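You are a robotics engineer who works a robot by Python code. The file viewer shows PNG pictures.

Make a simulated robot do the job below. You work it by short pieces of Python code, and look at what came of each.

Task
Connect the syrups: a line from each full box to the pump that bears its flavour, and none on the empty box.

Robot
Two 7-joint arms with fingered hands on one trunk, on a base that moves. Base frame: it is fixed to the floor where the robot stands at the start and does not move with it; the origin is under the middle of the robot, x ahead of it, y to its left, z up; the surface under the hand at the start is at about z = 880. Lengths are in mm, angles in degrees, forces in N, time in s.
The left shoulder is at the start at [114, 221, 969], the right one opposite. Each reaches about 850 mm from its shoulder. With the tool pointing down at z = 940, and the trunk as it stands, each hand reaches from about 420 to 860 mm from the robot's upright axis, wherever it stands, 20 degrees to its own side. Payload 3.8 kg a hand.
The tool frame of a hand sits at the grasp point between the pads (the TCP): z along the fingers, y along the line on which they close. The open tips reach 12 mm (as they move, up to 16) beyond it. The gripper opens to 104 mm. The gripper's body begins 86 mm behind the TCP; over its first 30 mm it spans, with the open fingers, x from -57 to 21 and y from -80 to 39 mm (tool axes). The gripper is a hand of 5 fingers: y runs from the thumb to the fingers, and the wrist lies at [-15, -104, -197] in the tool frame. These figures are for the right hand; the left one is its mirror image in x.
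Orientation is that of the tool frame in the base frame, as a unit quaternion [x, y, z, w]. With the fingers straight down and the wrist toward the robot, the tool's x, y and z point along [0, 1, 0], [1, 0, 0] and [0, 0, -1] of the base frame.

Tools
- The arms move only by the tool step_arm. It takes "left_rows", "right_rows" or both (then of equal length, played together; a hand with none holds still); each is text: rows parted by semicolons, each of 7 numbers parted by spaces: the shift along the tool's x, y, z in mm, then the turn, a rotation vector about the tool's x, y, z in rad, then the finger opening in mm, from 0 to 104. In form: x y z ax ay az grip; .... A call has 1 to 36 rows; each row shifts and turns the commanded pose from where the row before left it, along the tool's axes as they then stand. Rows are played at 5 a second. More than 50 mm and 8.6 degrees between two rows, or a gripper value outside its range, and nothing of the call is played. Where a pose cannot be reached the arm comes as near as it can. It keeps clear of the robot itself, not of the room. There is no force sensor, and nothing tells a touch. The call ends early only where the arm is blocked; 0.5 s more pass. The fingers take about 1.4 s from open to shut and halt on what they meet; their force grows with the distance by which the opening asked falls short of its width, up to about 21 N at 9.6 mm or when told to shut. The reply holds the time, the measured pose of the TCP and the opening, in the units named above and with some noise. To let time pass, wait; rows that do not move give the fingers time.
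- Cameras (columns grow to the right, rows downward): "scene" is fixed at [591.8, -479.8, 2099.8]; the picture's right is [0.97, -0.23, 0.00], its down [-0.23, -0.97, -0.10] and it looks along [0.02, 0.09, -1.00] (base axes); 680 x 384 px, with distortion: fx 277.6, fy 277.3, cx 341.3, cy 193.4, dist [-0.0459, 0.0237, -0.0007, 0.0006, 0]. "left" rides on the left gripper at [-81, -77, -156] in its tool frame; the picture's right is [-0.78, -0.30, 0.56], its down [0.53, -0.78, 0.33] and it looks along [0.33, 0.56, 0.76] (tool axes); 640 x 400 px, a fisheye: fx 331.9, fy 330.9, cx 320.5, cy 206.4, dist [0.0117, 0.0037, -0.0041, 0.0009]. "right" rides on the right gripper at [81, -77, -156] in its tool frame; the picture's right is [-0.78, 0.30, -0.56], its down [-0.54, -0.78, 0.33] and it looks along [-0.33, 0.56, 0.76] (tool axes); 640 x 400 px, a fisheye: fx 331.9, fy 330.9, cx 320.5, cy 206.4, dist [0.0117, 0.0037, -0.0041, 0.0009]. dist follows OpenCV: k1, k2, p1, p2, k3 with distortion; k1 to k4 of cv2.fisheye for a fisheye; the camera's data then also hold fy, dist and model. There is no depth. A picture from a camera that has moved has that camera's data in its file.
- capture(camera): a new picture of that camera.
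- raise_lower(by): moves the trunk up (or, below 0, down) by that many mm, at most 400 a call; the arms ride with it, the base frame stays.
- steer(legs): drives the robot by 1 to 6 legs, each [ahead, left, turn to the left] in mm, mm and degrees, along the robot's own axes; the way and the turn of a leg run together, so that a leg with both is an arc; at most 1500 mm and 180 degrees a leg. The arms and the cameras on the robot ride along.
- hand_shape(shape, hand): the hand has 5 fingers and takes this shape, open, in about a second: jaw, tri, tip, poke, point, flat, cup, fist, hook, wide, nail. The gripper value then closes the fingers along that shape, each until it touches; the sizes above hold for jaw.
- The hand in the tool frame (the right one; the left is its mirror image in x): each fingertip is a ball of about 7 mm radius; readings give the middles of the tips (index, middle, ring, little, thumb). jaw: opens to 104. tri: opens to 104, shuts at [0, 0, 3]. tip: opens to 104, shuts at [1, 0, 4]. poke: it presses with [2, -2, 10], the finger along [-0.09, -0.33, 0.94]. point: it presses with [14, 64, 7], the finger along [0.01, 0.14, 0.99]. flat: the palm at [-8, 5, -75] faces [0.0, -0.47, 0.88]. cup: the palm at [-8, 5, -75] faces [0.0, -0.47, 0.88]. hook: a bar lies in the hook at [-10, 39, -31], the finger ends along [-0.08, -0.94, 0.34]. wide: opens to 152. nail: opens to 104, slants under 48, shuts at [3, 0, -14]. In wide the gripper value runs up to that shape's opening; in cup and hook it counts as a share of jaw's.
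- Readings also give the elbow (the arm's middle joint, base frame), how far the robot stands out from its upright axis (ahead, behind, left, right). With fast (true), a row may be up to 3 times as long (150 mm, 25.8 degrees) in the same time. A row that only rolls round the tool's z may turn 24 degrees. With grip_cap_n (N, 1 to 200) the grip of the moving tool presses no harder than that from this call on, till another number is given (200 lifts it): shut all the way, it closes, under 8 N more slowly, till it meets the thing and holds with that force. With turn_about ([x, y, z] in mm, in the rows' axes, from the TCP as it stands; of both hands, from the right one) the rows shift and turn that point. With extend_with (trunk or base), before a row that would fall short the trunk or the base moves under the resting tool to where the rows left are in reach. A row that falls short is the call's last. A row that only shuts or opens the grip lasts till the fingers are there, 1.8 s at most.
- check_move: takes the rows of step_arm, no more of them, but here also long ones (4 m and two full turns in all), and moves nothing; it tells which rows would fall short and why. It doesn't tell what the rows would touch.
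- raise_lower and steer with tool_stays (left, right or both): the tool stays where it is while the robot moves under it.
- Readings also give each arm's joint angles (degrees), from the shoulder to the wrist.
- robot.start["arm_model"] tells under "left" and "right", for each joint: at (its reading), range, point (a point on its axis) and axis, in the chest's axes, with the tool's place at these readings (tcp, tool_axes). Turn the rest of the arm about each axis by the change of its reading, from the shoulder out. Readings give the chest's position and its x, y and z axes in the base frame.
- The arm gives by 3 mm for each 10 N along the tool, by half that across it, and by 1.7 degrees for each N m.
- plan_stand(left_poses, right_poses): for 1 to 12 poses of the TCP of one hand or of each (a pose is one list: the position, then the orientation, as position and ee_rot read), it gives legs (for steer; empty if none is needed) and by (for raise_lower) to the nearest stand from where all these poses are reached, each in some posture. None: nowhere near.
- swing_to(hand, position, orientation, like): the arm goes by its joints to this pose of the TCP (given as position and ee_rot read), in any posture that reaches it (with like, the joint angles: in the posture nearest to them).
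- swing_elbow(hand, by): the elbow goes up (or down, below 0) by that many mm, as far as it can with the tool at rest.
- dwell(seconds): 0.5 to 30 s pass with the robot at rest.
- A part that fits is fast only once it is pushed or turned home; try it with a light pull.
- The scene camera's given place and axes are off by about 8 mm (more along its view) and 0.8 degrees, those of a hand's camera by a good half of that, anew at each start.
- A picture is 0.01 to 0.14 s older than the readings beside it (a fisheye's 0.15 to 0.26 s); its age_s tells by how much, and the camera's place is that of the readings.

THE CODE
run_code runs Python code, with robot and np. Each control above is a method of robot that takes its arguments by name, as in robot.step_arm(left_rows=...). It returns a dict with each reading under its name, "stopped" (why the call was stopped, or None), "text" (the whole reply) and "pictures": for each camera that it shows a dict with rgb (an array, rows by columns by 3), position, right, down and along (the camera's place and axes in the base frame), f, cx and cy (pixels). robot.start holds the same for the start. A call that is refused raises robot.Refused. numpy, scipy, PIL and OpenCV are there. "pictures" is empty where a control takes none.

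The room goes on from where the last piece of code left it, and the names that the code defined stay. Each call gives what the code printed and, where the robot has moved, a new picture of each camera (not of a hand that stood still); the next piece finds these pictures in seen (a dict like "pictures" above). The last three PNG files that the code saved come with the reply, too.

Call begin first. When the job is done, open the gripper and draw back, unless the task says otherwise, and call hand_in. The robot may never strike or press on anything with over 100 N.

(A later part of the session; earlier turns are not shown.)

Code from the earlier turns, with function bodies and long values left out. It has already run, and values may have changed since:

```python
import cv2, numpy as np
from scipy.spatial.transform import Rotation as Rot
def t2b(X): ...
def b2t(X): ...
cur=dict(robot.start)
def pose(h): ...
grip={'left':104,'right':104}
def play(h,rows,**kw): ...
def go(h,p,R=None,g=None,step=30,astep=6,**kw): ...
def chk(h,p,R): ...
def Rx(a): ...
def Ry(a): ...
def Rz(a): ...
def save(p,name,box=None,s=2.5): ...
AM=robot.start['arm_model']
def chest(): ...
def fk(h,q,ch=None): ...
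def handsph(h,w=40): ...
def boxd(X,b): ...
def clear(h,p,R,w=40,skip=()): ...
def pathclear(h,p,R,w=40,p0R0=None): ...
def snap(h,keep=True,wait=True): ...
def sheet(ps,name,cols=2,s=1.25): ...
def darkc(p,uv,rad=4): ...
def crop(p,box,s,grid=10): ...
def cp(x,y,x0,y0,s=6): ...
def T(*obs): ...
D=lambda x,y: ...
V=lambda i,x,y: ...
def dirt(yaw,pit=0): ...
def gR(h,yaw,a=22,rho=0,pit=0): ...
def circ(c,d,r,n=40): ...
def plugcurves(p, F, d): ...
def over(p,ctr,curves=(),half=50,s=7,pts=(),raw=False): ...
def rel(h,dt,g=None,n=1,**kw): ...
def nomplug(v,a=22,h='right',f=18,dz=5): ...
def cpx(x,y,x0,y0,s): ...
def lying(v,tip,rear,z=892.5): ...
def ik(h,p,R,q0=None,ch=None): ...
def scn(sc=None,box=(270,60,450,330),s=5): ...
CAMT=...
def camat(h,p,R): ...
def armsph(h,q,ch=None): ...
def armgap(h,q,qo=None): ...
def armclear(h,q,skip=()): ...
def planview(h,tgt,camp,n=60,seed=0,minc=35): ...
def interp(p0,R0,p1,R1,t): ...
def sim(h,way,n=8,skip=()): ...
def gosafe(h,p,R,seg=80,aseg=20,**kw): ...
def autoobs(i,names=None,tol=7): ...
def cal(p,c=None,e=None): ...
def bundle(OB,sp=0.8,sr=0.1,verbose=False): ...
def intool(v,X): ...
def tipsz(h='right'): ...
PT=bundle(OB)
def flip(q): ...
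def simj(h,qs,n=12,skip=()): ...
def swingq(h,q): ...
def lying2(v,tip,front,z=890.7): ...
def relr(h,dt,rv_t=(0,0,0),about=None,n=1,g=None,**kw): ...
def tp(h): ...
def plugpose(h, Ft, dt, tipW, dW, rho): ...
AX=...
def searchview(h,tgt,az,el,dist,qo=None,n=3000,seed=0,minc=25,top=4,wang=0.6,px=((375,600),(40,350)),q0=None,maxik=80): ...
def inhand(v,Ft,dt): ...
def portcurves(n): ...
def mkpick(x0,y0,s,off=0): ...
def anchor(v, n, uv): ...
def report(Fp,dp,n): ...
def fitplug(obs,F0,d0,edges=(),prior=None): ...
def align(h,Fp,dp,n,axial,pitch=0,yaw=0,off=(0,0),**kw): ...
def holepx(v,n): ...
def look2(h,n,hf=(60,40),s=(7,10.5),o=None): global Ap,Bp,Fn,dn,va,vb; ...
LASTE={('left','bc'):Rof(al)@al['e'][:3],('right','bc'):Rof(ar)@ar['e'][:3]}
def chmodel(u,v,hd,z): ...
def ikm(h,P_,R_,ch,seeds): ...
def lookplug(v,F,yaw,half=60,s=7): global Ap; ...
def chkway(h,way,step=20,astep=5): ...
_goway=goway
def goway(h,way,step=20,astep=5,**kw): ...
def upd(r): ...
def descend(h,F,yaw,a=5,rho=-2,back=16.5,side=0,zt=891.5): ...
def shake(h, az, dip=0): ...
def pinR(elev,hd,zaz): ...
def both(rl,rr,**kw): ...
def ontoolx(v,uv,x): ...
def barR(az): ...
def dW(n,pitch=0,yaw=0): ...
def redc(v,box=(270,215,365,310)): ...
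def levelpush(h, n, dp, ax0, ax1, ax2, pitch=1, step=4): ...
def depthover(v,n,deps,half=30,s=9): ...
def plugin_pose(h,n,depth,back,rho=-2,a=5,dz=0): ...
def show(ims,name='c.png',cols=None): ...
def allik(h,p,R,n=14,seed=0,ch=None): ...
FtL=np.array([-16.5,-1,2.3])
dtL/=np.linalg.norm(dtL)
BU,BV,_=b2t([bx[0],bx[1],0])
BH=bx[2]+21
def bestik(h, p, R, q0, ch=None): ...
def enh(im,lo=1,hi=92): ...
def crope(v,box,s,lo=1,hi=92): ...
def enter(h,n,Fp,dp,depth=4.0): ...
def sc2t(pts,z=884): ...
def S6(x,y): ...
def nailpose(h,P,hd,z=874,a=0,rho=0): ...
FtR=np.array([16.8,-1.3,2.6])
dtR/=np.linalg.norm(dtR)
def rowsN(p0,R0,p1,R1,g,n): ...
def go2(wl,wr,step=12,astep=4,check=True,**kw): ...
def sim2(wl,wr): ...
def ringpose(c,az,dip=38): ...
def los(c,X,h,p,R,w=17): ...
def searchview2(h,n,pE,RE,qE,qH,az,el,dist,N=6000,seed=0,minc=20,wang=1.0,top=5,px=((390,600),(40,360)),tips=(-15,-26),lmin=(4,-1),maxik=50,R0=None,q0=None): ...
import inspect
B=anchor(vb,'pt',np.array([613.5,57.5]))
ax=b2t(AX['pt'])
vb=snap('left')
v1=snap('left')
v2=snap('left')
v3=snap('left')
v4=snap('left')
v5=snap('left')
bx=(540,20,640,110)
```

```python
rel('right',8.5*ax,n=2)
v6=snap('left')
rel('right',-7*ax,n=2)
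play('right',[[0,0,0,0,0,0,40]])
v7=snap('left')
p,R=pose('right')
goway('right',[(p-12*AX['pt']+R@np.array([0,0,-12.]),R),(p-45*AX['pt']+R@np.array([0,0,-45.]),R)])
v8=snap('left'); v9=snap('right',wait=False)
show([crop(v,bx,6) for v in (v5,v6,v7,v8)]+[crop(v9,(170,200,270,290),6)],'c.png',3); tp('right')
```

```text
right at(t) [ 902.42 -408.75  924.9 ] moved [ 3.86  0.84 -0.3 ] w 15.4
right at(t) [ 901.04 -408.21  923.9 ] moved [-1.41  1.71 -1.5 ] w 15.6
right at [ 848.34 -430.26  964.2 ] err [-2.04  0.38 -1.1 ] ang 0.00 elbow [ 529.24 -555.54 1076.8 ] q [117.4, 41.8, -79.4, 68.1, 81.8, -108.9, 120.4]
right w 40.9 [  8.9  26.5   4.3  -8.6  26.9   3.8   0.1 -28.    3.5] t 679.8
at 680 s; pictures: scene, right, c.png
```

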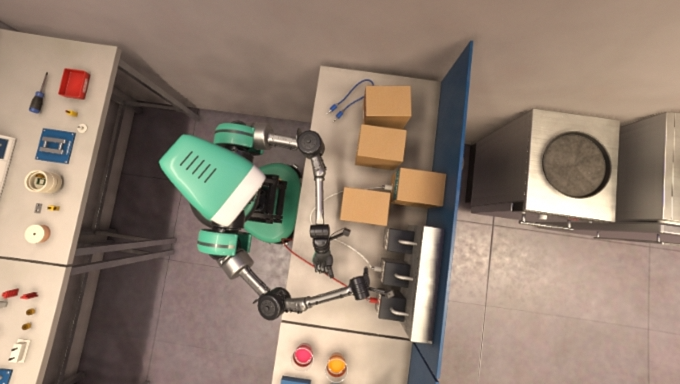

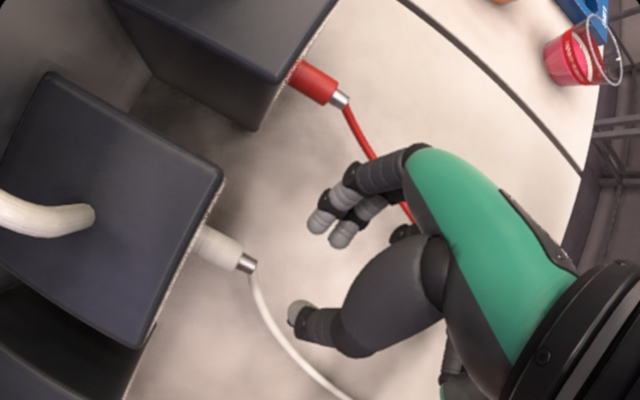

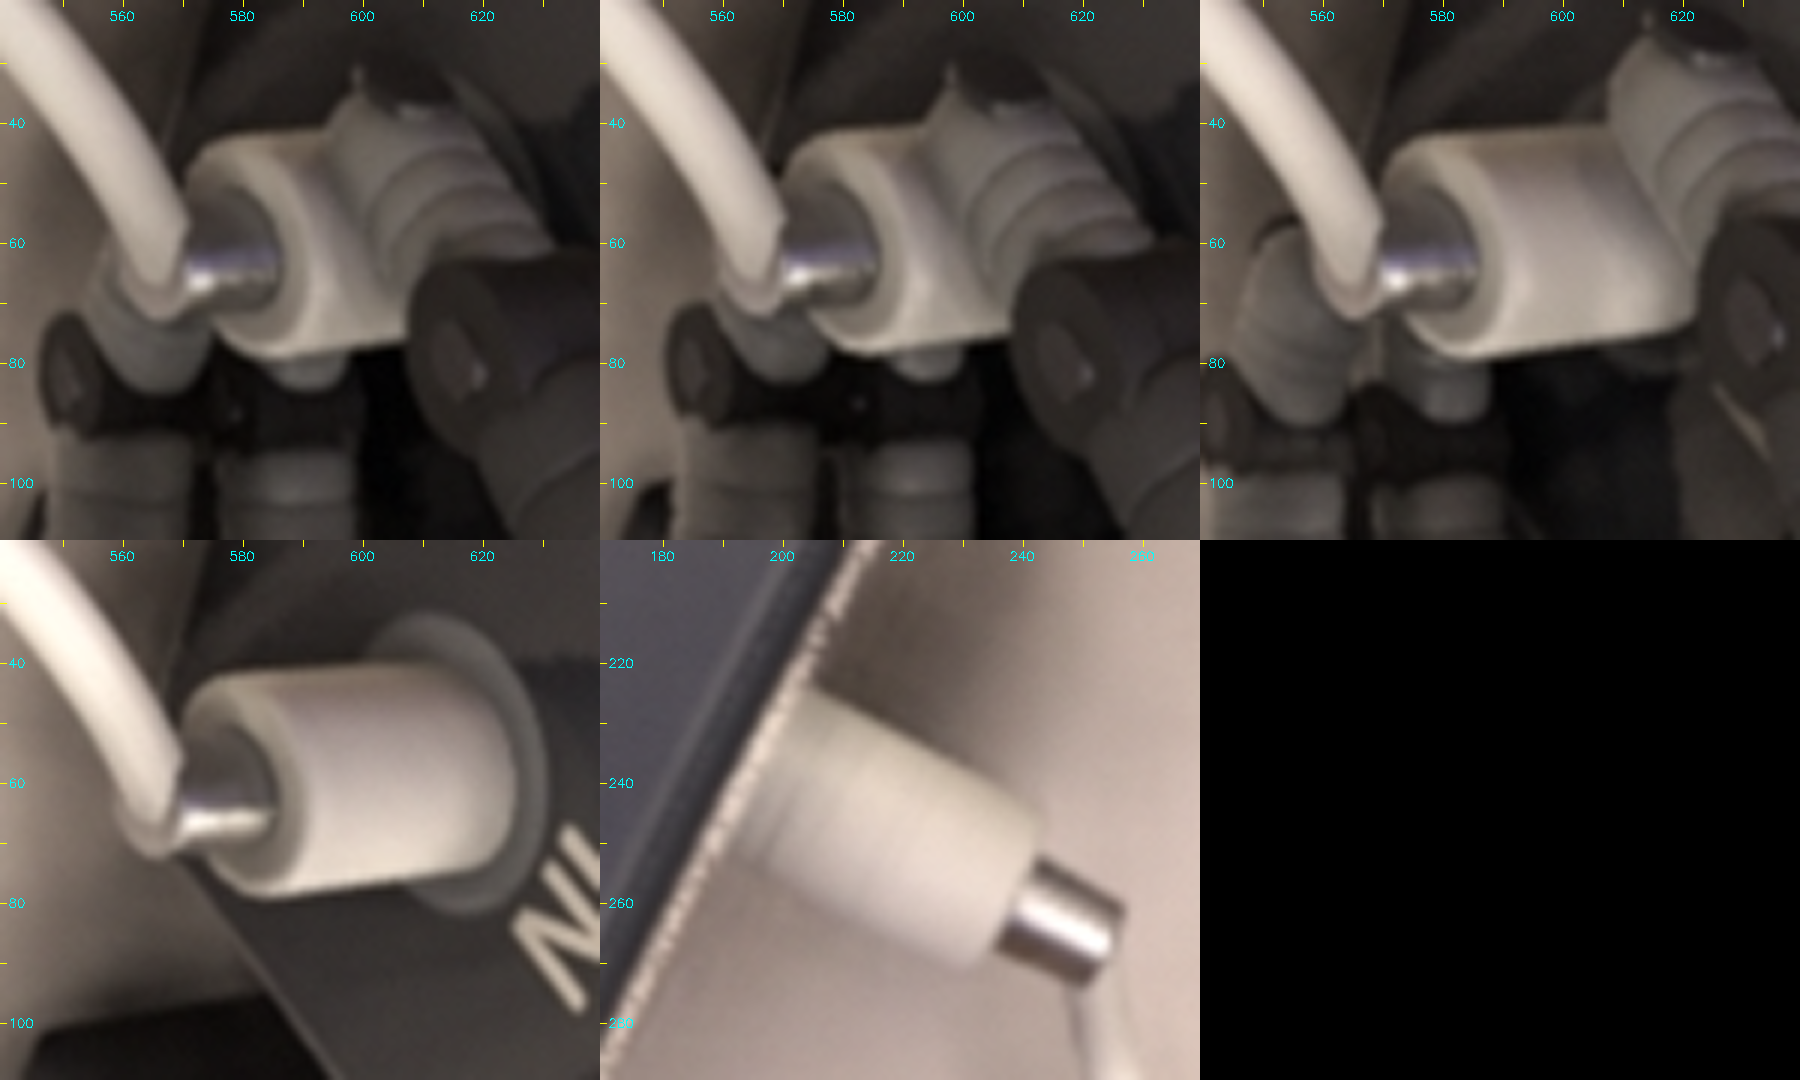

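```python
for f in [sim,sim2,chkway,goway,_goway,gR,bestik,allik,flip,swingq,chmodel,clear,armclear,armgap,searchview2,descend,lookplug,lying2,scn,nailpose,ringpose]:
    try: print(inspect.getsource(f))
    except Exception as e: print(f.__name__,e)
show([scn(box=(280,50,460,330),s=5)],'c.png')
```

```text
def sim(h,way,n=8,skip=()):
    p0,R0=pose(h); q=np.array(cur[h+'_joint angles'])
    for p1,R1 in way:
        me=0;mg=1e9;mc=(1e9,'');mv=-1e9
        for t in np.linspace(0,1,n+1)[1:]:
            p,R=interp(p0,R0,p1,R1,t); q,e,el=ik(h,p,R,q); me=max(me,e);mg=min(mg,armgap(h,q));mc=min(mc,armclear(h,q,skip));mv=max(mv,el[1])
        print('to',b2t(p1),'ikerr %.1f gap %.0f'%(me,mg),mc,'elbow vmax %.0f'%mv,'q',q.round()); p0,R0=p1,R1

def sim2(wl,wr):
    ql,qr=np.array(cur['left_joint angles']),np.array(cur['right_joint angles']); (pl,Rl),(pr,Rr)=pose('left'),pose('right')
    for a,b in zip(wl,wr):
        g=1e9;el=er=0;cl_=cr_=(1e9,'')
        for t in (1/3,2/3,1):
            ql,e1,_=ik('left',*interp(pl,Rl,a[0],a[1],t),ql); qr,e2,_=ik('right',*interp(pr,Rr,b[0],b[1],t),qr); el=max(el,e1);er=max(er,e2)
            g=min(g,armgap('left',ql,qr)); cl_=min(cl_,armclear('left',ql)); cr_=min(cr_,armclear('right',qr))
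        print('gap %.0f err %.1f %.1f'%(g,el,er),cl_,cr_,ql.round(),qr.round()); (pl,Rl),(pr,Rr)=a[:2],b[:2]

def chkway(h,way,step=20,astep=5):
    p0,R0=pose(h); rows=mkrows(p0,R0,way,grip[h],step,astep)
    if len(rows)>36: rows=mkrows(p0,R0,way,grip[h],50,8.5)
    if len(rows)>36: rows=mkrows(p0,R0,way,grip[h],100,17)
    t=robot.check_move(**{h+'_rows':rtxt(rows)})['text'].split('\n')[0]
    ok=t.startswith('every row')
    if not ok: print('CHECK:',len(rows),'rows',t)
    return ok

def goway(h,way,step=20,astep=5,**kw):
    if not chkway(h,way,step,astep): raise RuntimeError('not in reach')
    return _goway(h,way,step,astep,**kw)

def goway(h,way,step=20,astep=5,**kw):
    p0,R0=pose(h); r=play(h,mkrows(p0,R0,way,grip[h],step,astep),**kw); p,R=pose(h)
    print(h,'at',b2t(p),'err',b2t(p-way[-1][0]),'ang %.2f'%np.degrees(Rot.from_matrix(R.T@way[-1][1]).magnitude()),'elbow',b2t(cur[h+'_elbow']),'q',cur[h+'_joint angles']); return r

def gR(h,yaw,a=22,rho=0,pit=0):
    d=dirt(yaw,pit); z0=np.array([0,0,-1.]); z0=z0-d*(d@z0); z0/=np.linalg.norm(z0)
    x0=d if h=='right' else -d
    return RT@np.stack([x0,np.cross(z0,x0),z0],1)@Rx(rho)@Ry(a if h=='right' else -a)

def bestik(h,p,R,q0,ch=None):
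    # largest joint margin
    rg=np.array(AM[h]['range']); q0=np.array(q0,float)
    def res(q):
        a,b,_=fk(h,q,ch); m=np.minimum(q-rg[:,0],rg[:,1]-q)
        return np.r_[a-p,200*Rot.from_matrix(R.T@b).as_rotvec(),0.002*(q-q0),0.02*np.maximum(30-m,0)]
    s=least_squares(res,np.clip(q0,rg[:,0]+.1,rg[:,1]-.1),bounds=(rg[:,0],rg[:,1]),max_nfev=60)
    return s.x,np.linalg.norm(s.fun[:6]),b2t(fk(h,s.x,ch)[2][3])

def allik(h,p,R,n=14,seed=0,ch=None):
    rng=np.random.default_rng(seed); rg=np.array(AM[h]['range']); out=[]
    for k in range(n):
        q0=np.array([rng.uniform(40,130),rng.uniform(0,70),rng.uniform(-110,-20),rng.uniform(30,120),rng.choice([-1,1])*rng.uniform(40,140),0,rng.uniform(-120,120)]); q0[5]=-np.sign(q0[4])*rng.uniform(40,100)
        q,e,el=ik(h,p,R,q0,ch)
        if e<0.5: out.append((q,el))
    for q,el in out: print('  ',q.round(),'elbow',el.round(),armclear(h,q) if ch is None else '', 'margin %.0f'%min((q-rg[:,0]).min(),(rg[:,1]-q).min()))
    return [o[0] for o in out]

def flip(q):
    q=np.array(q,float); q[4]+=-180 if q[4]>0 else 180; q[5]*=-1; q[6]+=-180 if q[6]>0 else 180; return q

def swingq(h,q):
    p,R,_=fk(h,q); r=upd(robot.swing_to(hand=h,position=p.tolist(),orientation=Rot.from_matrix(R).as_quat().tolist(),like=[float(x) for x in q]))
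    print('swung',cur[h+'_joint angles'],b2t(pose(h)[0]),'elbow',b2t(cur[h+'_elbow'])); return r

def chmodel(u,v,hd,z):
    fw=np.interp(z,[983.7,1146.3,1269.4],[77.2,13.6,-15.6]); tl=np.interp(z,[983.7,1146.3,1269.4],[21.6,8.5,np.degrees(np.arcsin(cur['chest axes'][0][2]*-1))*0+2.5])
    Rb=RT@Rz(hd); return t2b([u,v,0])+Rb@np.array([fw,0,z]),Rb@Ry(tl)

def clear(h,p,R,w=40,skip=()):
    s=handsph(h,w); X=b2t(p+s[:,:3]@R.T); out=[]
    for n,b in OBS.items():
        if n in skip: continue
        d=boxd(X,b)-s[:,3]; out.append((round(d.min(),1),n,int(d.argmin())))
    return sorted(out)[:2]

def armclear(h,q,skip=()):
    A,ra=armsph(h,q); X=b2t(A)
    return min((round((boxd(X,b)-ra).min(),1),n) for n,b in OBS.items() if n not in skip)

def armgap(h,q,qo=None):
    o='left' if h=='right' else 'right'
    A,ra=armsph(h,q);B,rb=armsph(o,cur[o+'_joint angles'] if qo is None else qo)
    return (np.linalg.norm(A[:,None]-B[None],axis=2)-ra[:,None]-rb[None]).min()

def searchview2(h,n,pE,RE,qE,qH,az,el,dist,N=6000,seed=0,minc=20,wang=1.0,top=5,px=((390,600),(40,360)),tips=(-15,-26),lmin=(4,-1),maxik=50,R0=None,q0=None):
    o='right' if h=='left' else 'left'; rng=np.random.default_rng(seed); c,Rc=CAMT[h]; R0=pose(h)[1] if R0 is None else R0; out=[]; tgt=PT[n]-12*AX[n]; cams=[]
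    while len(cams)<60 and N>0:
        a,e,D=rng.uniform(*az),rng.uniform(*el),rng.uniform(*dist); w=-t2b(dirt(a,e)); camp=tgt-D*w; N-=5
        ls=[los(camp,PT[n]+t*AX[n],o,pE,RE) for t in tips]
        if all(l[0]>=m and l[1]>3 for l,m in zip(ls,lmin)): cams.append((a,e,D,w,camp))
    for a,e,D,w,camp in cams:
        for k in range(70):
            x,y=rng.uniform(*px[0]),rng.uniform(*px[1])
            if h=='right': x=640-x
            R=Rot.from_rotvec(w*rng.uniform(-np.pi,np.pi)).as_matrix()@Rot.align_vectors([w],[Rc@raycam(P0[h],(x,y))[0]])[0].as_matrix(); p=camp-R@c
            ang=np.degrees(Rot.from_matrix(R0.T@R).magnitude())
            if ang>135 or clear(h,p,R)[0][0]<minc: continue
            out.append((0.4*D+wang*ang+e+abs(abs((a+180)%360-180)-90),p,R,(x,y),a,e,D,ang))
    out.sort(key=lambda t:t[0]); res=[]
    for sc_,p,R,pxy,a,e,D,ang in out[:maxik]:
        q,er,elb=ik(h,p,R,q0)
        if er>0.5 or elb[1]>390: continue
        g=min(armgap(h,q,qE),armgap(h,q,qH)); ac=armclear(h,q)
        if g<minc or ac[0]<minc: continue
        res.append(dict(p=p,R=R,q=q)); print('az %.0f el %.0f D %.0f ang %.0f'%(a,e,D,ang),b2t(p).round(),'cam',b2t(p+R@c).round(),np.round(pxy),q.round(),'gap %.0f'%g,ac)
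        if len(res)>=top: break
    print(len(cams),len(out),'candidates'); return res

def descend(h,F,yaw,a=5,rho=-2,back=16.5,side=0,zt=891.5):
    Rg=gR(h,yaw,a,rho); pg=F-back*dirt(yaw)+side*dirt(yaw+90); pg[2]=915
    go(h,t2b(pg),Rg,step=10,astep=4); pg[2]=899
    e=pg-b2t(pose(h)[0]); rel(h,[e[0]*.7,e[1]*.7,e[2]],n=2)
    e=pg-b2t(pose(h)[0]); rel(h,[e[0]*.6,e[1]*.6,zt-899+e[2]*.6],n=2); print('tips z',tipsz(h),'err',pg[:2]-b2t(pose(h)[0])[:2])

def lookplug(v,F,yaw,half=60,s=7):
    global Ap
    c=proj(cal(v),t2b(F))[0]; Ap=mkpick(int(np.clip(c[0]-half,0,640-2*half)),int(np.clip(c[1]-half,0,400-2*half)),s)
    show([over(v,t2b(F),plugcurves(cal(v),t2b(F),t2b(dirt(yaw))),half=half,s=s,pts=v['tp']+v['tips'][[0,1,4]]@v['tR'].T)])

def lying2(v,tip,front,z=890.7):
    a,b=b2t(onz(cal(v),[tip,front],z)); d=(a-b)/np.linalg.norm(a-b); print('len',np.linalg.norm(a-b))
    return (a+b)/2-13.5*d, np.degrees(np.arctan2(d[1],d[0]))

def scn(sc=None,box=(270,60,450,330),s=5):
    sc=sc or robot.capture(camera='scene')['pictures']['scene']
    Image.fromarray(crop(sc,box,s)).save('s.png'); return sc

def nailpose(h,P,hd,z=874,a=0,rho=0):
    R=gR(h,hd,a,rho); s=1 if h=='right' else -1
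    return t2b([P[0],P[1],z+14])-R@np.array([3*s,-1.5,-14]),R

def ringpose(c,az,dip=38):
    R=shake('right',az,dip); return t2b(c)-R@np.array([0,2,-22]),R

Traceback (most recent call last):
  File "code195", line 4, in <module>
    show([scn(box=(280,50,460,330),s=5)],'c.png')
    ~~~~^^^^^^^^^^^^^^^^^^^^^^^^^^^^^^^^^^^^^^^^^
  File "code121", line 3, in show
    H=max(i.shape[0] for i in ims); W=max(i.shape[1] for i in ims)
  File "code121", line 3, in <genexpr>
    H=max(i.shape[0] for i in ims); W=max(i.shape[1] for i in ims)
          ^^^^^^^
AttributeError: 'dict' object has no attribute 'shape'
at 680 s; pictures: s.png
```

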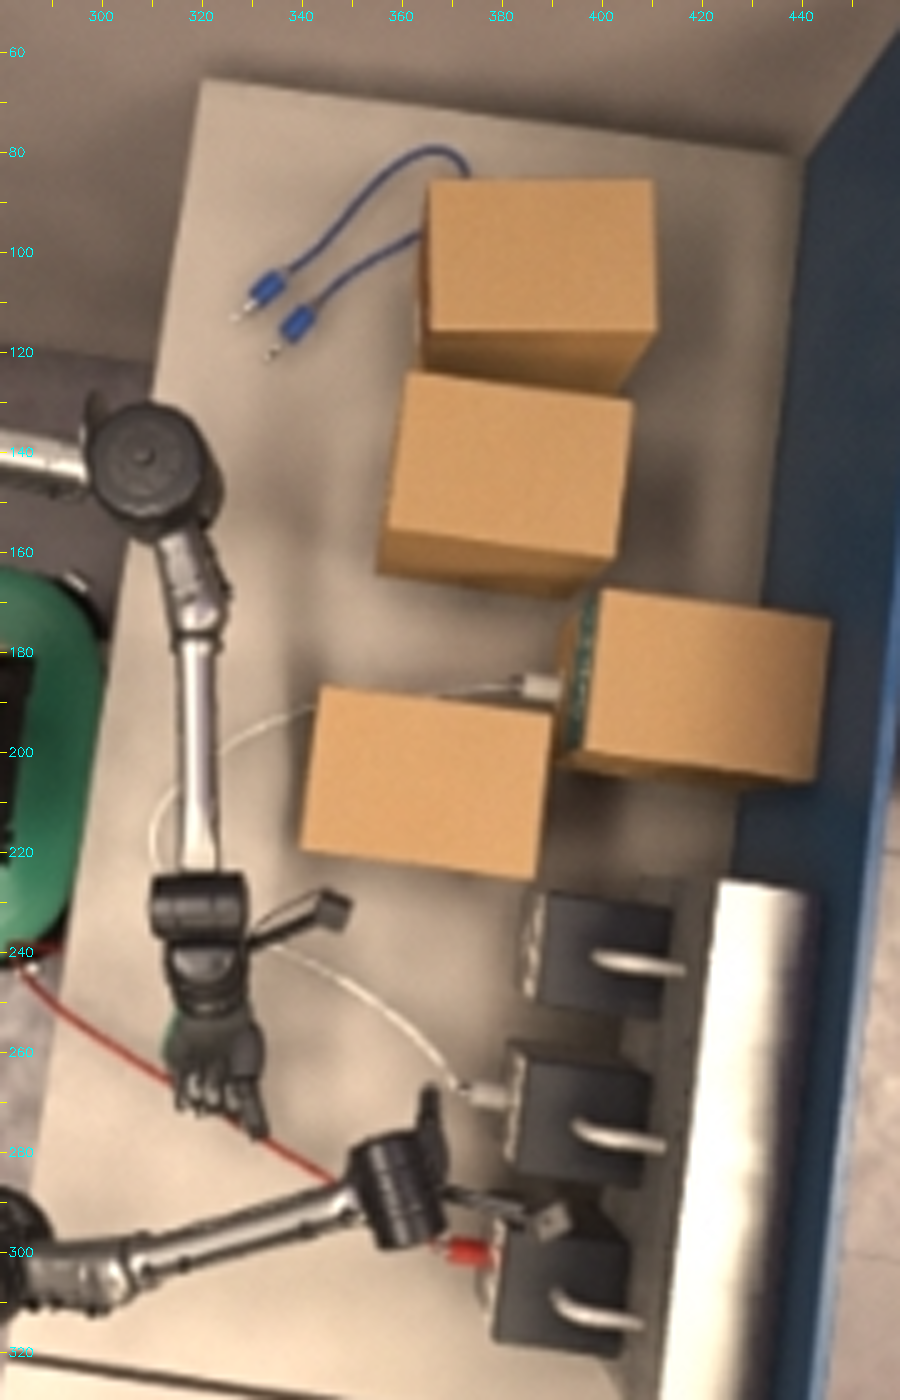

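```python
print(FtL,dtL,FtR,dtR,b2t(AX['bl']),b2t(AX['pl']),LASTE)
print('chest',b2t(cur['chest position']),cur['left_joint angles'],cur['right_joint angles'])
for nm,P in (('b2',(654,229)),('b1',(622,260))):
    R=gR('left',233,5,-2); p=t2b([P[0],P[1],893]); print(nm); allik('left',p,R,n=8)
for h,Ft_,dt_ in (('left',FtL,dtL),('right',FtR,dtR)):
    for rho in (-2,15,30):
        p,R=plugpose(h,Ft_,dt_,PT['bl']+28*AX['bl'],dW('bl',1),rho); print(h,'rho',rho,b2t(p),clear(h,p,R)); allik(h,p,R,n=6)
```

```text
[-16.5  -1.    2.3] [-1.    0.    0.08] [16.8 -1.3  2.6] [1.   0.   0.07] [ 1.   -0.02  0.  ] [ 1.   -0.01  0.  ] {('left', 'bc'): array([ 0.19,  3.44, -0.03]), ('right', 'bc'): array([-0.19, -0.28, -1.22]), ('right', 'bt'): array([-0.58, -0.16, -0.69]), ('left', 'bt'): array([ 1.3 ,  2.52, -0.09])}
chest [ 251.44 -166.98 1038.4 ] [113.1, 2.3, -87.3, 84.2, -87.4, 39.7, 18.1] [117.4, 41.7, -79.4, 67.9, 81.8, -108.9, 120.3]
b2
   [116. 100. -89. 110. -66.  68. 152.] elbow [ 262.  347. 1024.] (np.float64(-0.0), 'table') margin 20
   [  27.   53.   28.  110.   85. -101.  -22.] elbow [336. 298. 870.] (np.float64(0.0), 'table') margin 14
   [119. 100. -91. 110. 114. -68. -28.] elbow [ 262.  347. 1022.] (np.float64(0.0), 'table') margin 34
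   [107. 100. -81. 110. 116. -66. -29.] elbow [ 261.  347. 1031.] (np.float64(0.0), 'table') margin 34
   [ 80. 102. -58. 110. 121. -62. -31.] elbow [ 257.  345. 1057.] (np.float64(-0.0), 'table') margin 34
b1
   [117. 106. -89. 110. -63.  71. 146.] elbow [ 230.  343. 1019.] (np.float64(-0.0), 'table') margin 26
   [ 75. 110. -56. 110. 130. -61. -41.] elbow [ 224.  336. 1083.] (np.float64(0.0), 'table') margin 34
   [123. 106. -93. 110. 115. -72. -33.] elbow [ 232.  343. 1011.] (np.float64(0.0), 'table') margin 34
   [110. 106. -83. 110. 118. -70. -34.] elbow [ 228.  343. 1028.] (np.float64(0.0), 'table') margin 34
   [ 80. 109. -60. 110. 127. -62. -40.] elbow [ 224.  338. 1073.] (np.float64(-0.0), 'table') margin 34
left rho -2 [ 703.89 -158.86  923.99] [(np.float64(-4.5), 'lemon', 20), (np.float64(31.1), 'table', 2)]
   [ 138.   -0. -110.   81.  -74.  113.  -19.] elbow [ 542.   30. 1168.] (np.float64(-4.5), 'lemon') margin 2
   [ 138.   -0. -110.   82.  106. -113.  161.] elbow [ 542.   30. 1168.] (np.float64(-4.5), 'lemon') margin 2
   [ 138.   -0. -110.   81.  -74.  113.  -19.] elbow [ 542.   30. 1168.] (np.float64(-4.5), 'lemon') margin 2
   [ 138.   -0. -110.   82.  -74.  113.  -19.] elbow [ 542.   30. 1168.] (np.float64(-4.5), 'lemon') margin 2
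   [ 138.   -0. -110.   82.  106. -113.  161.] elbow [ 542.   30. 1168.] (np.float64(-4.5), 'lemon') margin 2
   [ 148.   -5. -121.   82.  118. -104.  157.] elbow [ 515.    8. 1205.] (np.float64(-4.5), 'lemon') margin 11
left rho 15 [ 703.9  -158.61  923.67] [(np.float64(-1.1), 'lemon', 5), (np.float64(23.0), 'table', 1)]
   [124.  14. -91.  91. -84. 113. -15.] elbow [ 563.  102. 1113.] (np.float64(-1.1), 'lemon') margin 2
   [ 124.   14.  -91.   91.   96. -113.  165.] elbow [ 562.  102. 1113.] (np.float64(-1.1), 'lemon') margin 2
   [124.  14. -91.  91. -84. 113. -15.] elbow [ 563.  102. 1113.] (np.float64(-1.1), 'lemon') margin 2
   [124.  14. -91.  91. -84. 113. -15.] elbow [ 563.  102. 1113.] (np.float64(-1.1), 'lemon') margin 2
   [ 124.   14.  -91.   91.   96. -113.  165.] elbow [ 562.  102. 1113.] (np.float64(-1.1), 'lemon') margin 2
   [ 148.    8. -118.   91.  119.  -92.  158.] elbow [ 514.   73. 1211.] (np.float64(-1.1), 'lemon') margin 14
left rho 30 [ 703.91 -158.47  923.33] [(np.float64(0.9), 'lemon', 3), (np.float64(16.6), 'table', 1)]
   [113.  24. -78.  98. -89. 109. -15.] elbow [ 561.  150. 1064.] (np.float64(1.1), 'lemon') margin 6
   [ 108.   23.  -73.   98.   87. -113.  165.] elbow [ 565.  145. 1044.] (np.float64(1.1), 'lemon') margin 2
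   [112.  23. -76.  98. -90. 110. -15.] elbow [ 562.  148. 1058.] (np.float64(1.1), 'lemon') margin 5
   [108.  22. -73.  98. -93. 113. -15.] elbow [ 565.  145. 1043.] (np.float64(1.1), 'lemon') margin 2
   [ 120.   25.  -86.   98.   97. -103.  165.] elbow [ 554.  154. 1094.] (np.float64(1.1), 'lemon') margin 7
   [ 143.   21. -111.   98.  115.  -85.  159.] elbow [ 519.  139. 1185.] (np.float64(1.1), 'lemon') margin 13
right rho -2 [ 703.53 -161.07  924.36] [(np.float64(0.2), 'lemon', 20), (np.float64(31.4), 'table', 2)]
   [ 139.   -2. -112.   79.  -70.  113.  -18.] elbow [ 546. -348. 1171.] (np.float64(0.2), 'lemon') margin 2
   [ 139.   -2. -112.   79.  110. -113.  162.] elbow [ 546. -348. 1171.] (np.float64(0.2), 'lemon') margin 2
   [ 139.   -2. -112.   79.  -70.  113.  -18.] elbow [ 546. -348. 1171.] (np.float64(0.2), 'lemon') margin 2
   [ 139.   -2. -112.   79.  -70.  113.  -18.] elbow [ 546. -348. 1171.] (np.float64(0.2), 'lemon') margin 2
   [ 139.   -2. -112.   79.  110. -113.  162.] elbow [ 546. -348. 1171.] (np.float64(0.2), 'lemon') margin 2
   [ 148.   -7. -123.   79.  121. -104.  158.] elbow [ 518. -326. 1205.] (np.float64(0.2), 'lemon') margin 11
right rho 15 [ 703.53 -161.42  923.93] [(np.float64(0.9), 'lemon', 5), (np.float64(23.3), 'table', 1)]
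   [125.  14. -92.  90. -82. 113. -12.] elbow [ 570. -423. 1116.] (np.float64(0.9), 'lemon') margin 2
   [ 125.   14.  -92.   90.   98. -113.  168.] elbow [ 570. -423. 1116.] (np.float64(0.9), 'lemon') margin 2
   [125.  14. -92.  90. -82. 113. -12.] elbow [ 570. -423. 1116.] (np.float64(0.9), 'lemon') margin 2
   [125.  14. -92.  90. -82. 113. -12.] elbow [ 570. -423. 1116.] (np.float64(0.9), 'lemon') margin 2
   [ 125.   14.  -92.   90.   98. -113.  168.] elbow [ 570. -423. 1116.] (np.float64(0.9), 'lemon') margin 2
   [ 151.    6. -121.   90.  123.  -91.  159.] elbow [ 515. -389. 1219.] (np.float64(0.9), 'lemon') margin 13
right rho 30 [ 703.54 -161.61  923.48] [(np.float64(0.9), 'lemon', 5), (np.float64(16.8), 'table', 1)]
   [113.  23. -78.  98. -88. 109. -11.] elbow [ 571. -472. 1064.] (np.float64(0.9), 'lemon') margin 6
   [ 110.   23.  -74.   98.   89. -112.  169.] elbow [ 574. -469. 1050.] (np.float64(0.9), 'lemon') margin 3
   [112.  23. -77.  98. -89. 110. -11.] elbow [ 572. -471. 1059.] (np.float64(0.9), 'lemon') margin 5
   [109.  22. -73.  98. -92. 113. -11.] elbow [ 575. -468. 1046.] (np.float64(0.9), 'lemon') margin 2
   [ 121.   24.  -87.   98.   98. -103.  168.] elbow [ 563. -477. 1099.] (np.float64(0.9), 'lemon') margin 4
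   [ 146.   20. -115.   98.  119.  -83.  162.] elbow [ 521. -457. 1198.] (np.float64(0.9), 'lemon') margin 10
at 680 s; pictures: none, as the robot has not moved
```

```python
print(BU,BV,BH)
rg=np.array(AM['left']['range'])
for z in (1040,1100,1160,1220,1270):
    ch=chmodel(194,-170,0,z); print('z',z)
    R=gR('left',233,5,-2); p=t2b([654,229,893]); q,e,el=ik('left',p,R,[116,100,-89,110,-66,68,152],ch); print('  pick',q.round(),round(e,1),el.round())
    for rho in (10,20):
      for dep,pit in ((-12,9),(28,1)):
        p,R=plugpose('left',FtL,dtL,PT['bl']+dep*AX['bl'],dW('bl',pit),rho); q,e,el=ik('left',p,R,[113,24,-78,98,-89,100,-15],ch); print('  ins',rho,dep,q.round(),round(e,1),el.round(),clear('left',p,R)[0])
```

```text
194.08175928332412 -170.4698527995195 1.0
z 1040
  pick [116. 101. -89. 110. -66.  68. 151.] 0.0 [ 261.  344. 1025.]
  ins 10 -12 [128.  15. -94. 104. -85. 113.  -2.] 0.0 [ 558.  101. 1129.] (np.float64(8.6), 'lemon', 20)
  ins 10 28 [129.  12. -97.  89. -81. 113. -16.] 0.0 [ 560.   84. 1133.] (np.float64(-1.1), 'lemon', 5)
  ins 20 -12 [119.  23. -84. 110. -90. 112.  -3.] 0.0 [ 562.  136. 1088.] (np.float64(13.2), 'table', 1)
  ins 20 28 [119.  19. -85.  94. -87. 113. -15.] 0.0 [ 566.  119. 1092.] (np.float64(-0.4), 'lemon', 5)
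z 1100
  pick [109.  97. -98. 107. -66.  58. 147.] 0.0 [ 256.  345. 1087.]
  ins 10 -12 [112.  15. -95. 102. -96. 112.  -3.] 0.0 [ 550.   99. 1138.] (np.float64(8.6), 'lemon', 20)
  ins 10 28 [112.  12. -94.  87. -94. 113. -17.] 0.0 [ 553.   81. 1137.] (np.float64(-1.1), 'lemon', 5)
  ins 20 -12 [110.  23. -91. 108. -97. 105.  -4.] 0.0 [ 543.  136. 1128.] (np.float64(13.2), 'table', 1)
  ins 20 28 [109.  19. -90.  92. -93. 107. -17.] 0.0 [ 548.  117. 1127.] (np.float64(-0.4), 'lemon', 5)
z 1160
  pick [ 101.   92. -105.  101.  -64.   48.  141.] 0.0 [ 262.  344. 1148.]
  ins 10 -12 [ 103.   14. -101.   98. -102.  105.   -4.] 0.0 [ 534.   92. 1176.] (np.float64(8.6), 'lemon', 20)
  ins 10 28 [102.  10. -99.  82. -98. 106. -19.] 0.0 [ 536.   72. 1173.] (np.float64(-1.1), 'lemon', 5)
  ins 20 -12 [ 101.   21.  -98.  104. -103.   98.   -5.] 0.0 [ 526.  131. 1167.] (np.float64(13.2), 'table', 1)
  ins 20 28 [101.  17. -95.  88. -98. 100. -19.] 0.0 [ 531.  109. 1166.] (np.float64(-0.4), 'lemon', 5)
z 1220
  pick [  92.   86. -108.   94.  -58.   40.  133.] 0.0 [ 279.  340. 1205.]
  ins 10 -12 [  95.   11. -106.   92. -107.   99.   -5.] 0.0 [ 521.   81. 1209.] (np.float64(8.6), 'lemon', 20)
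  ins 10 28 [  94.    7. -103.   76. -102.  100.  -20.] 0.0 [ 523.   59. 1206.] (np.float64(-1.1), 'lemon', 5)
  ins 20 -12 [  93.   19. -103.   99. -109.   92.   -6.] 0.0 [ 514.  121. 1203.] (np.float64(13.2), 'table', 1)
  ins 20 28 [  93.   15. -100.   82. -101.   93.  -20.] 0.0 [ 519.   98. 1202.] (np.float64(-0.4), 'lemon', 5)
z 1270
  pick [  80.   79. -106.   87.  -51.   34.  124.] 0.0 [ 296.  333. 1242.]
  ins 10 -12 [  88.    9. -109.   86. -111.   94.   -6.] 0.0 [ 509.   69. 1235.] (np.float64(8.6), 'lemon', 20)
  ins 10 28 [  87.    4. -106.   68. -105.   95.  -22.] 0.0 [ 509.   44. 1232.] (np.float64(-1.1), 'lemon', 5)
  ins 20 -12 [  87.   17. -106.   93. -113.   87.   -7.] 0.0 [ 503.  110. 1232.] (np.float64(13.2), 'table', 1)
  ins 20 28 [  86.   12. -103.   76. -104.   88.  -22.] 0.0 [ 507.   84. 1230.] (np.float64(-0.4), 'lemon', 5)
at 680 s; pictures: none, as the robot has not moved
```

```python
pl_,Rl_=pose('left'); pr_,Rr_=pose('right')
wl=[(t2b([650,-400,990]),Rl_)]; wr=[(t2b([790,-470,985]),Rr_)]
sim2(wl,wr)
go2(wl,wr,step=20)
r=upd(robot.raise_lower(by=122)); print(r['stopped'],b2t(cur['chest position']),b2t(pose('left')[0]),b2t(pose('right')[0]))
Rk=gR('left',233,5,-2)
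way=[(t2b([610,-100,1100]),Rot.from_matrix(Rl_).as_matrix()@Rot.from_rotvec(0.4*Rot.from_matrix(Rl_.T@Rk).as_rotvec()).as_matrix()),(t2b([630,120,1050]),Rl_@Rot.from_rotvec(0.8*Rot.from_matrix(Rl_.T@Rk).as_rotvec()).as_matrix()),(t2b([645,240,960]),Rk)]
sim('left',way); print(chkway('left',way,30,6))
```

```text
gap 71 err 0.0 0.0 (np.float64(-3.8), 'lemon') (np.float64(66.8), 'table') [117.  17. -88. 109. -95.  40.  34.] [ 120.   55.  -78.   83.   86. -113.  123.]
5 rows None L [ 648.54 -400.05  990.5 ] [-1.46 -0.05  0.5 ] R [ 790.11 -470.82  986.1 ] [ 0.11 -0.82  1.1 ]
None [ 203.7  -165.39 1169.7 ] [ 649.22 -401.83 1112.3 ] [ 790.48 -470.68 1106.6 ]
to [ 610. -100. 1100.] ikerr 0.0 gap 144 (np.float64(52.8), 'lemon') elbow vmax 304 q [ 86.  62. -62. 119. -71.  73. -72.]
to [ 630.  120. 1050.] ikerr 0.0 gap 342 (np.float64(52.3), 'empty') elbow vmax 345 q [  80.   84.  -59.  111.  -72.   73. -160.]
to [645. 240. 960.] ikerr 84.6 gap 342 (np.float64(50.5), 'empty') elbow vmax 350 q [ -64.   85.   70.  121. -102.   54. -170.]
CHECK: 28 rows left hand would fall short: row 24, 25, 26, 27, 28 (row 24: joint 7 at its end (1 is at the shoulder); short by 15.0 mm and 3.0 degrees; another posture of the arm reaches the last pose; with extend_with the robot looks for a place from which the rows are in reach)
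False
at 684 s; pictures: scene, right, left
```

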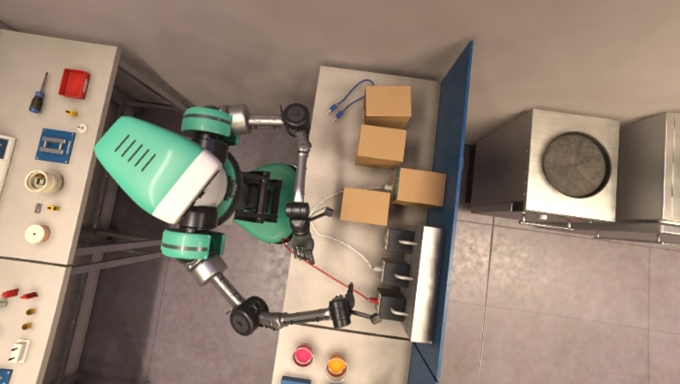

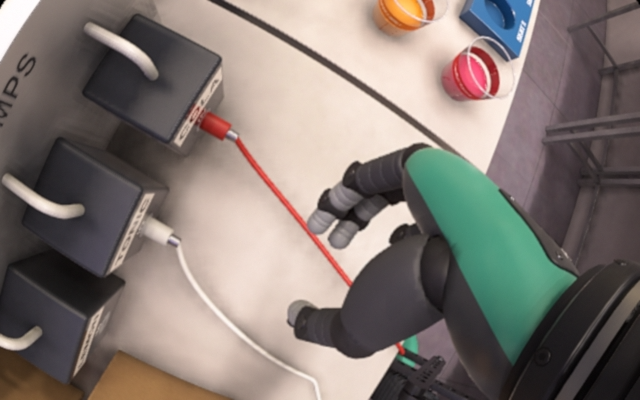

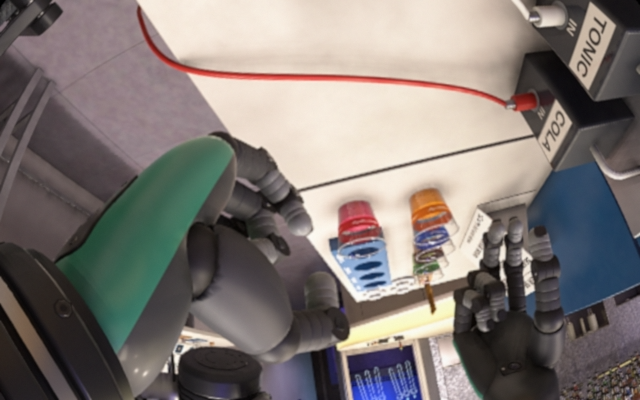

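```python
sc0=robot.start['pictures']['scene']; sc1=robot.capture(camera='scene')['pictures']['scene']
show([crop(sc0,(330,175,400,235),11),crop(sc1,(330,175,400,235),11)],'c.png')
c,Rc=CAMT['left']; print('cam at end of retreat',b2t(t2b([648.5,-400,990.5])+Rl_@c))
q0=np.array(cur['left_joint angles']); q1,e,el=ik('left',t2b([645,240,975]),Rk,[101,92,-105,101,-64,48,141]); print(q0,q1.round())
way=[fk('left',q0+(q1-q0)*t)[:2] for t in (0.2,0.4,0.6,0.8)]+[(t2b([645,240,975]),Rk)]
sim('left',way); print(chkway('left',way,30,6))
```

```text
cam at end of retreat [ 685.56 -221.43 1049.87]
[ 92.2  14.2 -76.8 100.7 -98.9  49.1  21.7] [106.  94. -99. 103. -65.  59. 146.]
to [ 741.16 -258.58 1066.  ] ikerr 0.0 gap 118 (np.float64(14.5), 'lemon') elbow vmax 178 q [ 90.  29. -75. 101. -96.  55.  46.]
to [ 780.62 -101.33 1030.31] ikerr 0.0 gap 198 (np.float64(-48.7), 'lemon') elbow vmax 245 q [ 88.  45. -73. 101. -92.  60.  72.]
to [ 766.84   45.48 1004.05] ikerr 0.0 gap 310 (np.float64(-28.5), 'lemon') elbow vmax 300 q [ 85.  61. -71. 102. -86.  62.  97.]
to [714.56 161.47 985.84] ikerr 0.0 gap 342 (np.float64(-20.8), 'empty') elbow vmax 336 q [ 83.  77. -71. 102. -77.  61. 122.]
to [645. 240. 975.] ikerr 0.0 gap 342 (np.float64(0.3), 'empty') elbow vmax 350 q [ 79.  94. -73. 103. -64.  58. 145.]
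True
at 684 s; pictures: scene, c.png
```

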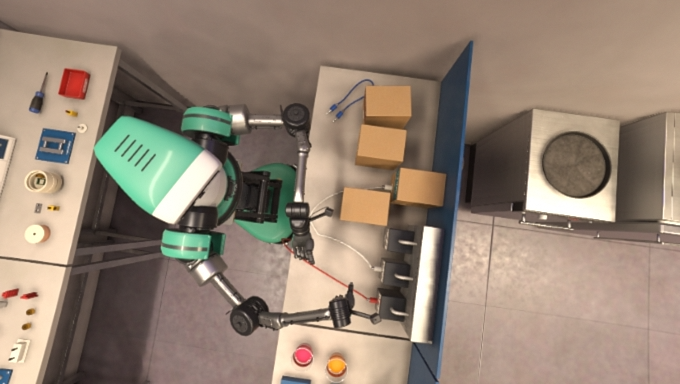

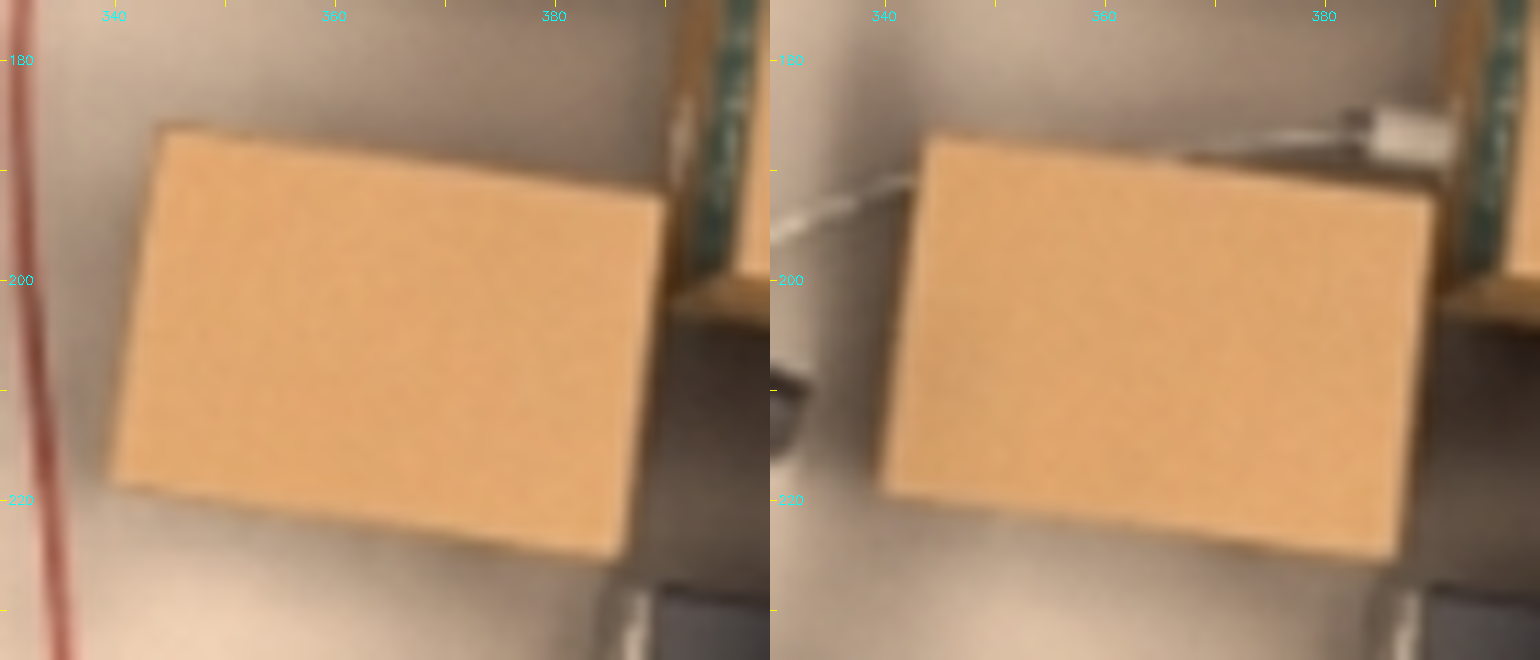

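```python
Rs=[w[1] for w in way]
way=[(t2b(P),R) for P,R in zip([(640,-300,1110),(620,-130,1110),(610,30,1110),(620,160,1070),(645,240,975)],Rs)]
sim('left',way); print(chkway('left',way,30,6))
```

```text
to [ 640. -300. 1110.] ikerr 0.0 gap 127 (np.float64(84.4), 'lemon') elbow vmax 161 q [  95.   26.  -73.  116. -103.   62.   68.]
to [ 620. -130. 1110.] ikerr 0.0 gap 203 (np.float64(85.6), 'lemon') elbow vmax 272 q [ 94.  52. -64. 132. -92.  70.  99.]
to [ 610.   30. 1110.] ikerr 0.0 gap 314 (np.float64(94.0), 'wall') elbow vmax 338 q [ 92.  78. -58. 132. -75.  73. 115.]
to [ 620.  160. 1070.] ikerr 0.0 gap 342 (np.float64(82.5), 'wall') elbow vmax 350 q [ 87.  93. -62. 119. -68.  70. 129.]
to [645. 240. 975.] ikerr 0.0 gap 342 (np.float64(45.8), 'cola') elbow vmax 350 q [ 78.  94. -72. 103. -64.  58. 145.]
True
at 684 s; pictures: scene
```

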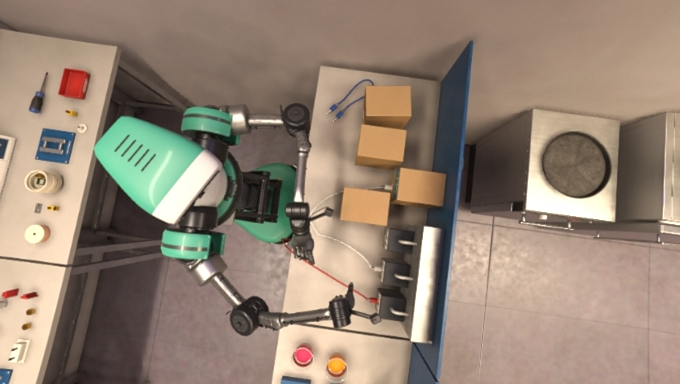

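```python
upd(robot.hand_shape(shape='tri',hand='left')); grip['left']=104
play('left',[[0,0,0,0,0,0,45]])
goway('left',way,30,6)
va=snap('left')
F2=np.array([654,229,890.7])+15*dirt(233); F1=np.array([622,260,890.7])+15*dirt(233)
lookplug(va,F2,233,half=90,s=6)
```

```text
left at [645.77 239.75 973.8 ] err [ 0.77 -0.25 -1.2 ] ang 0.42 elbow [ 244.2   349.42 1171.6 ] q [70.8, 93.6, -65.2, 101.8, -62.2, 57.7, 144.1]
crop origin 297 172 scale 6
at 695 s; pictures: scene, left, c.png
```

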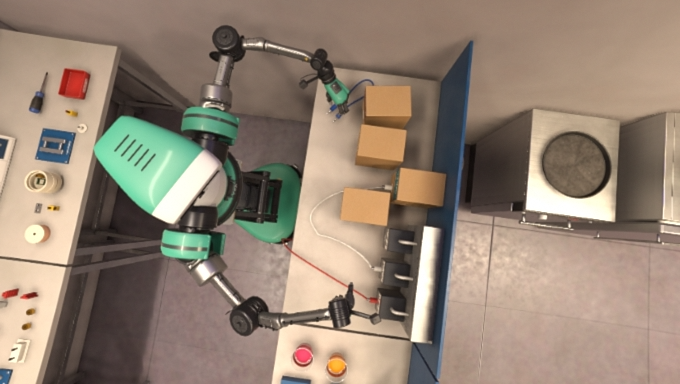

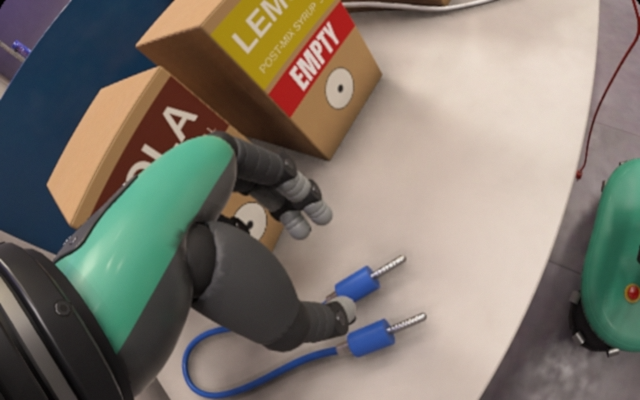

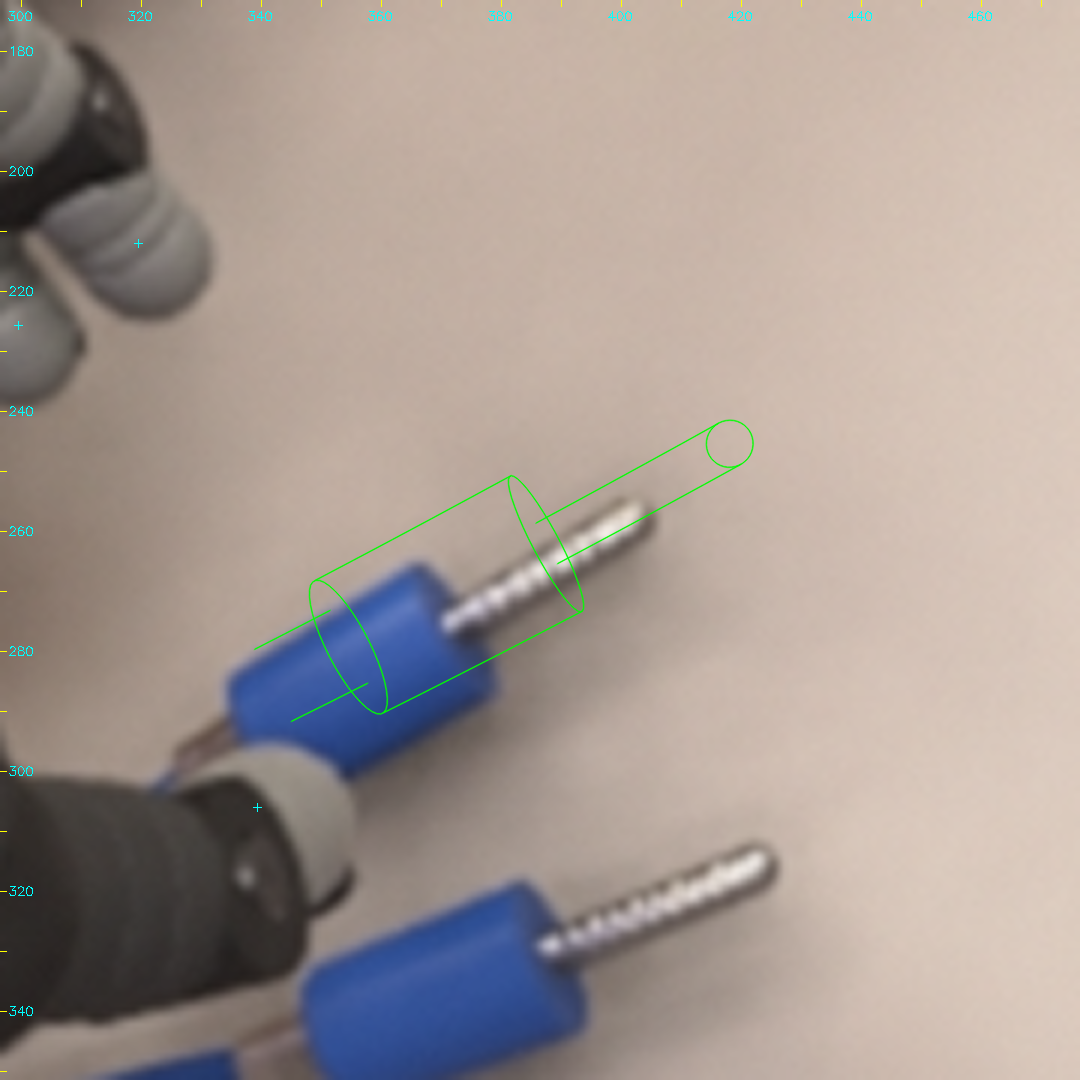

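```python
F2,y2=lying2(va,Ap(632,519),Ap(458,626)); F1,y1=lying2(va,Ap(755,866),Ap(555,951)); print(F2,y2,F1,y1)
Rg=gR('left',y2,5,-2); pg=F2-17*dirt(y2); pg[2]=915
sim('left',[(t2b(pg),Rg)])
play('left',[[0,0,0,0,0,0,30]])
go('left',t2b(pg+[0,0,5]),Rg,step=15,astep=4)
va=snap('left'); lookplug(va,F2,y2,half=65,s=8)
```

```text
len 26.63238518969669
len 26.709961214928168
[650.46 231.97 890.7 ] -122.99775471534377 [616.99 261.94 890.7 ] -129.35075898443264
to [659.72 246.23 915.  ] ikerr 0.0 gap 342 (np.float64(22.0), 'table') elbow vmax 349 q [ 67.  91. -70.  99. -65.  49. 144.]
left at(t) [658.24 246.89 919.1 ] err [-1.47  0.66 -0.9 ] ang 0.23 w 30.6 q [66.2, 91.3, -68.5, 99.8, -65.0, 48.9, 145.0]
crop origin 301 191 scale 8
at 698 s; pictures: scene, left, c.png
```

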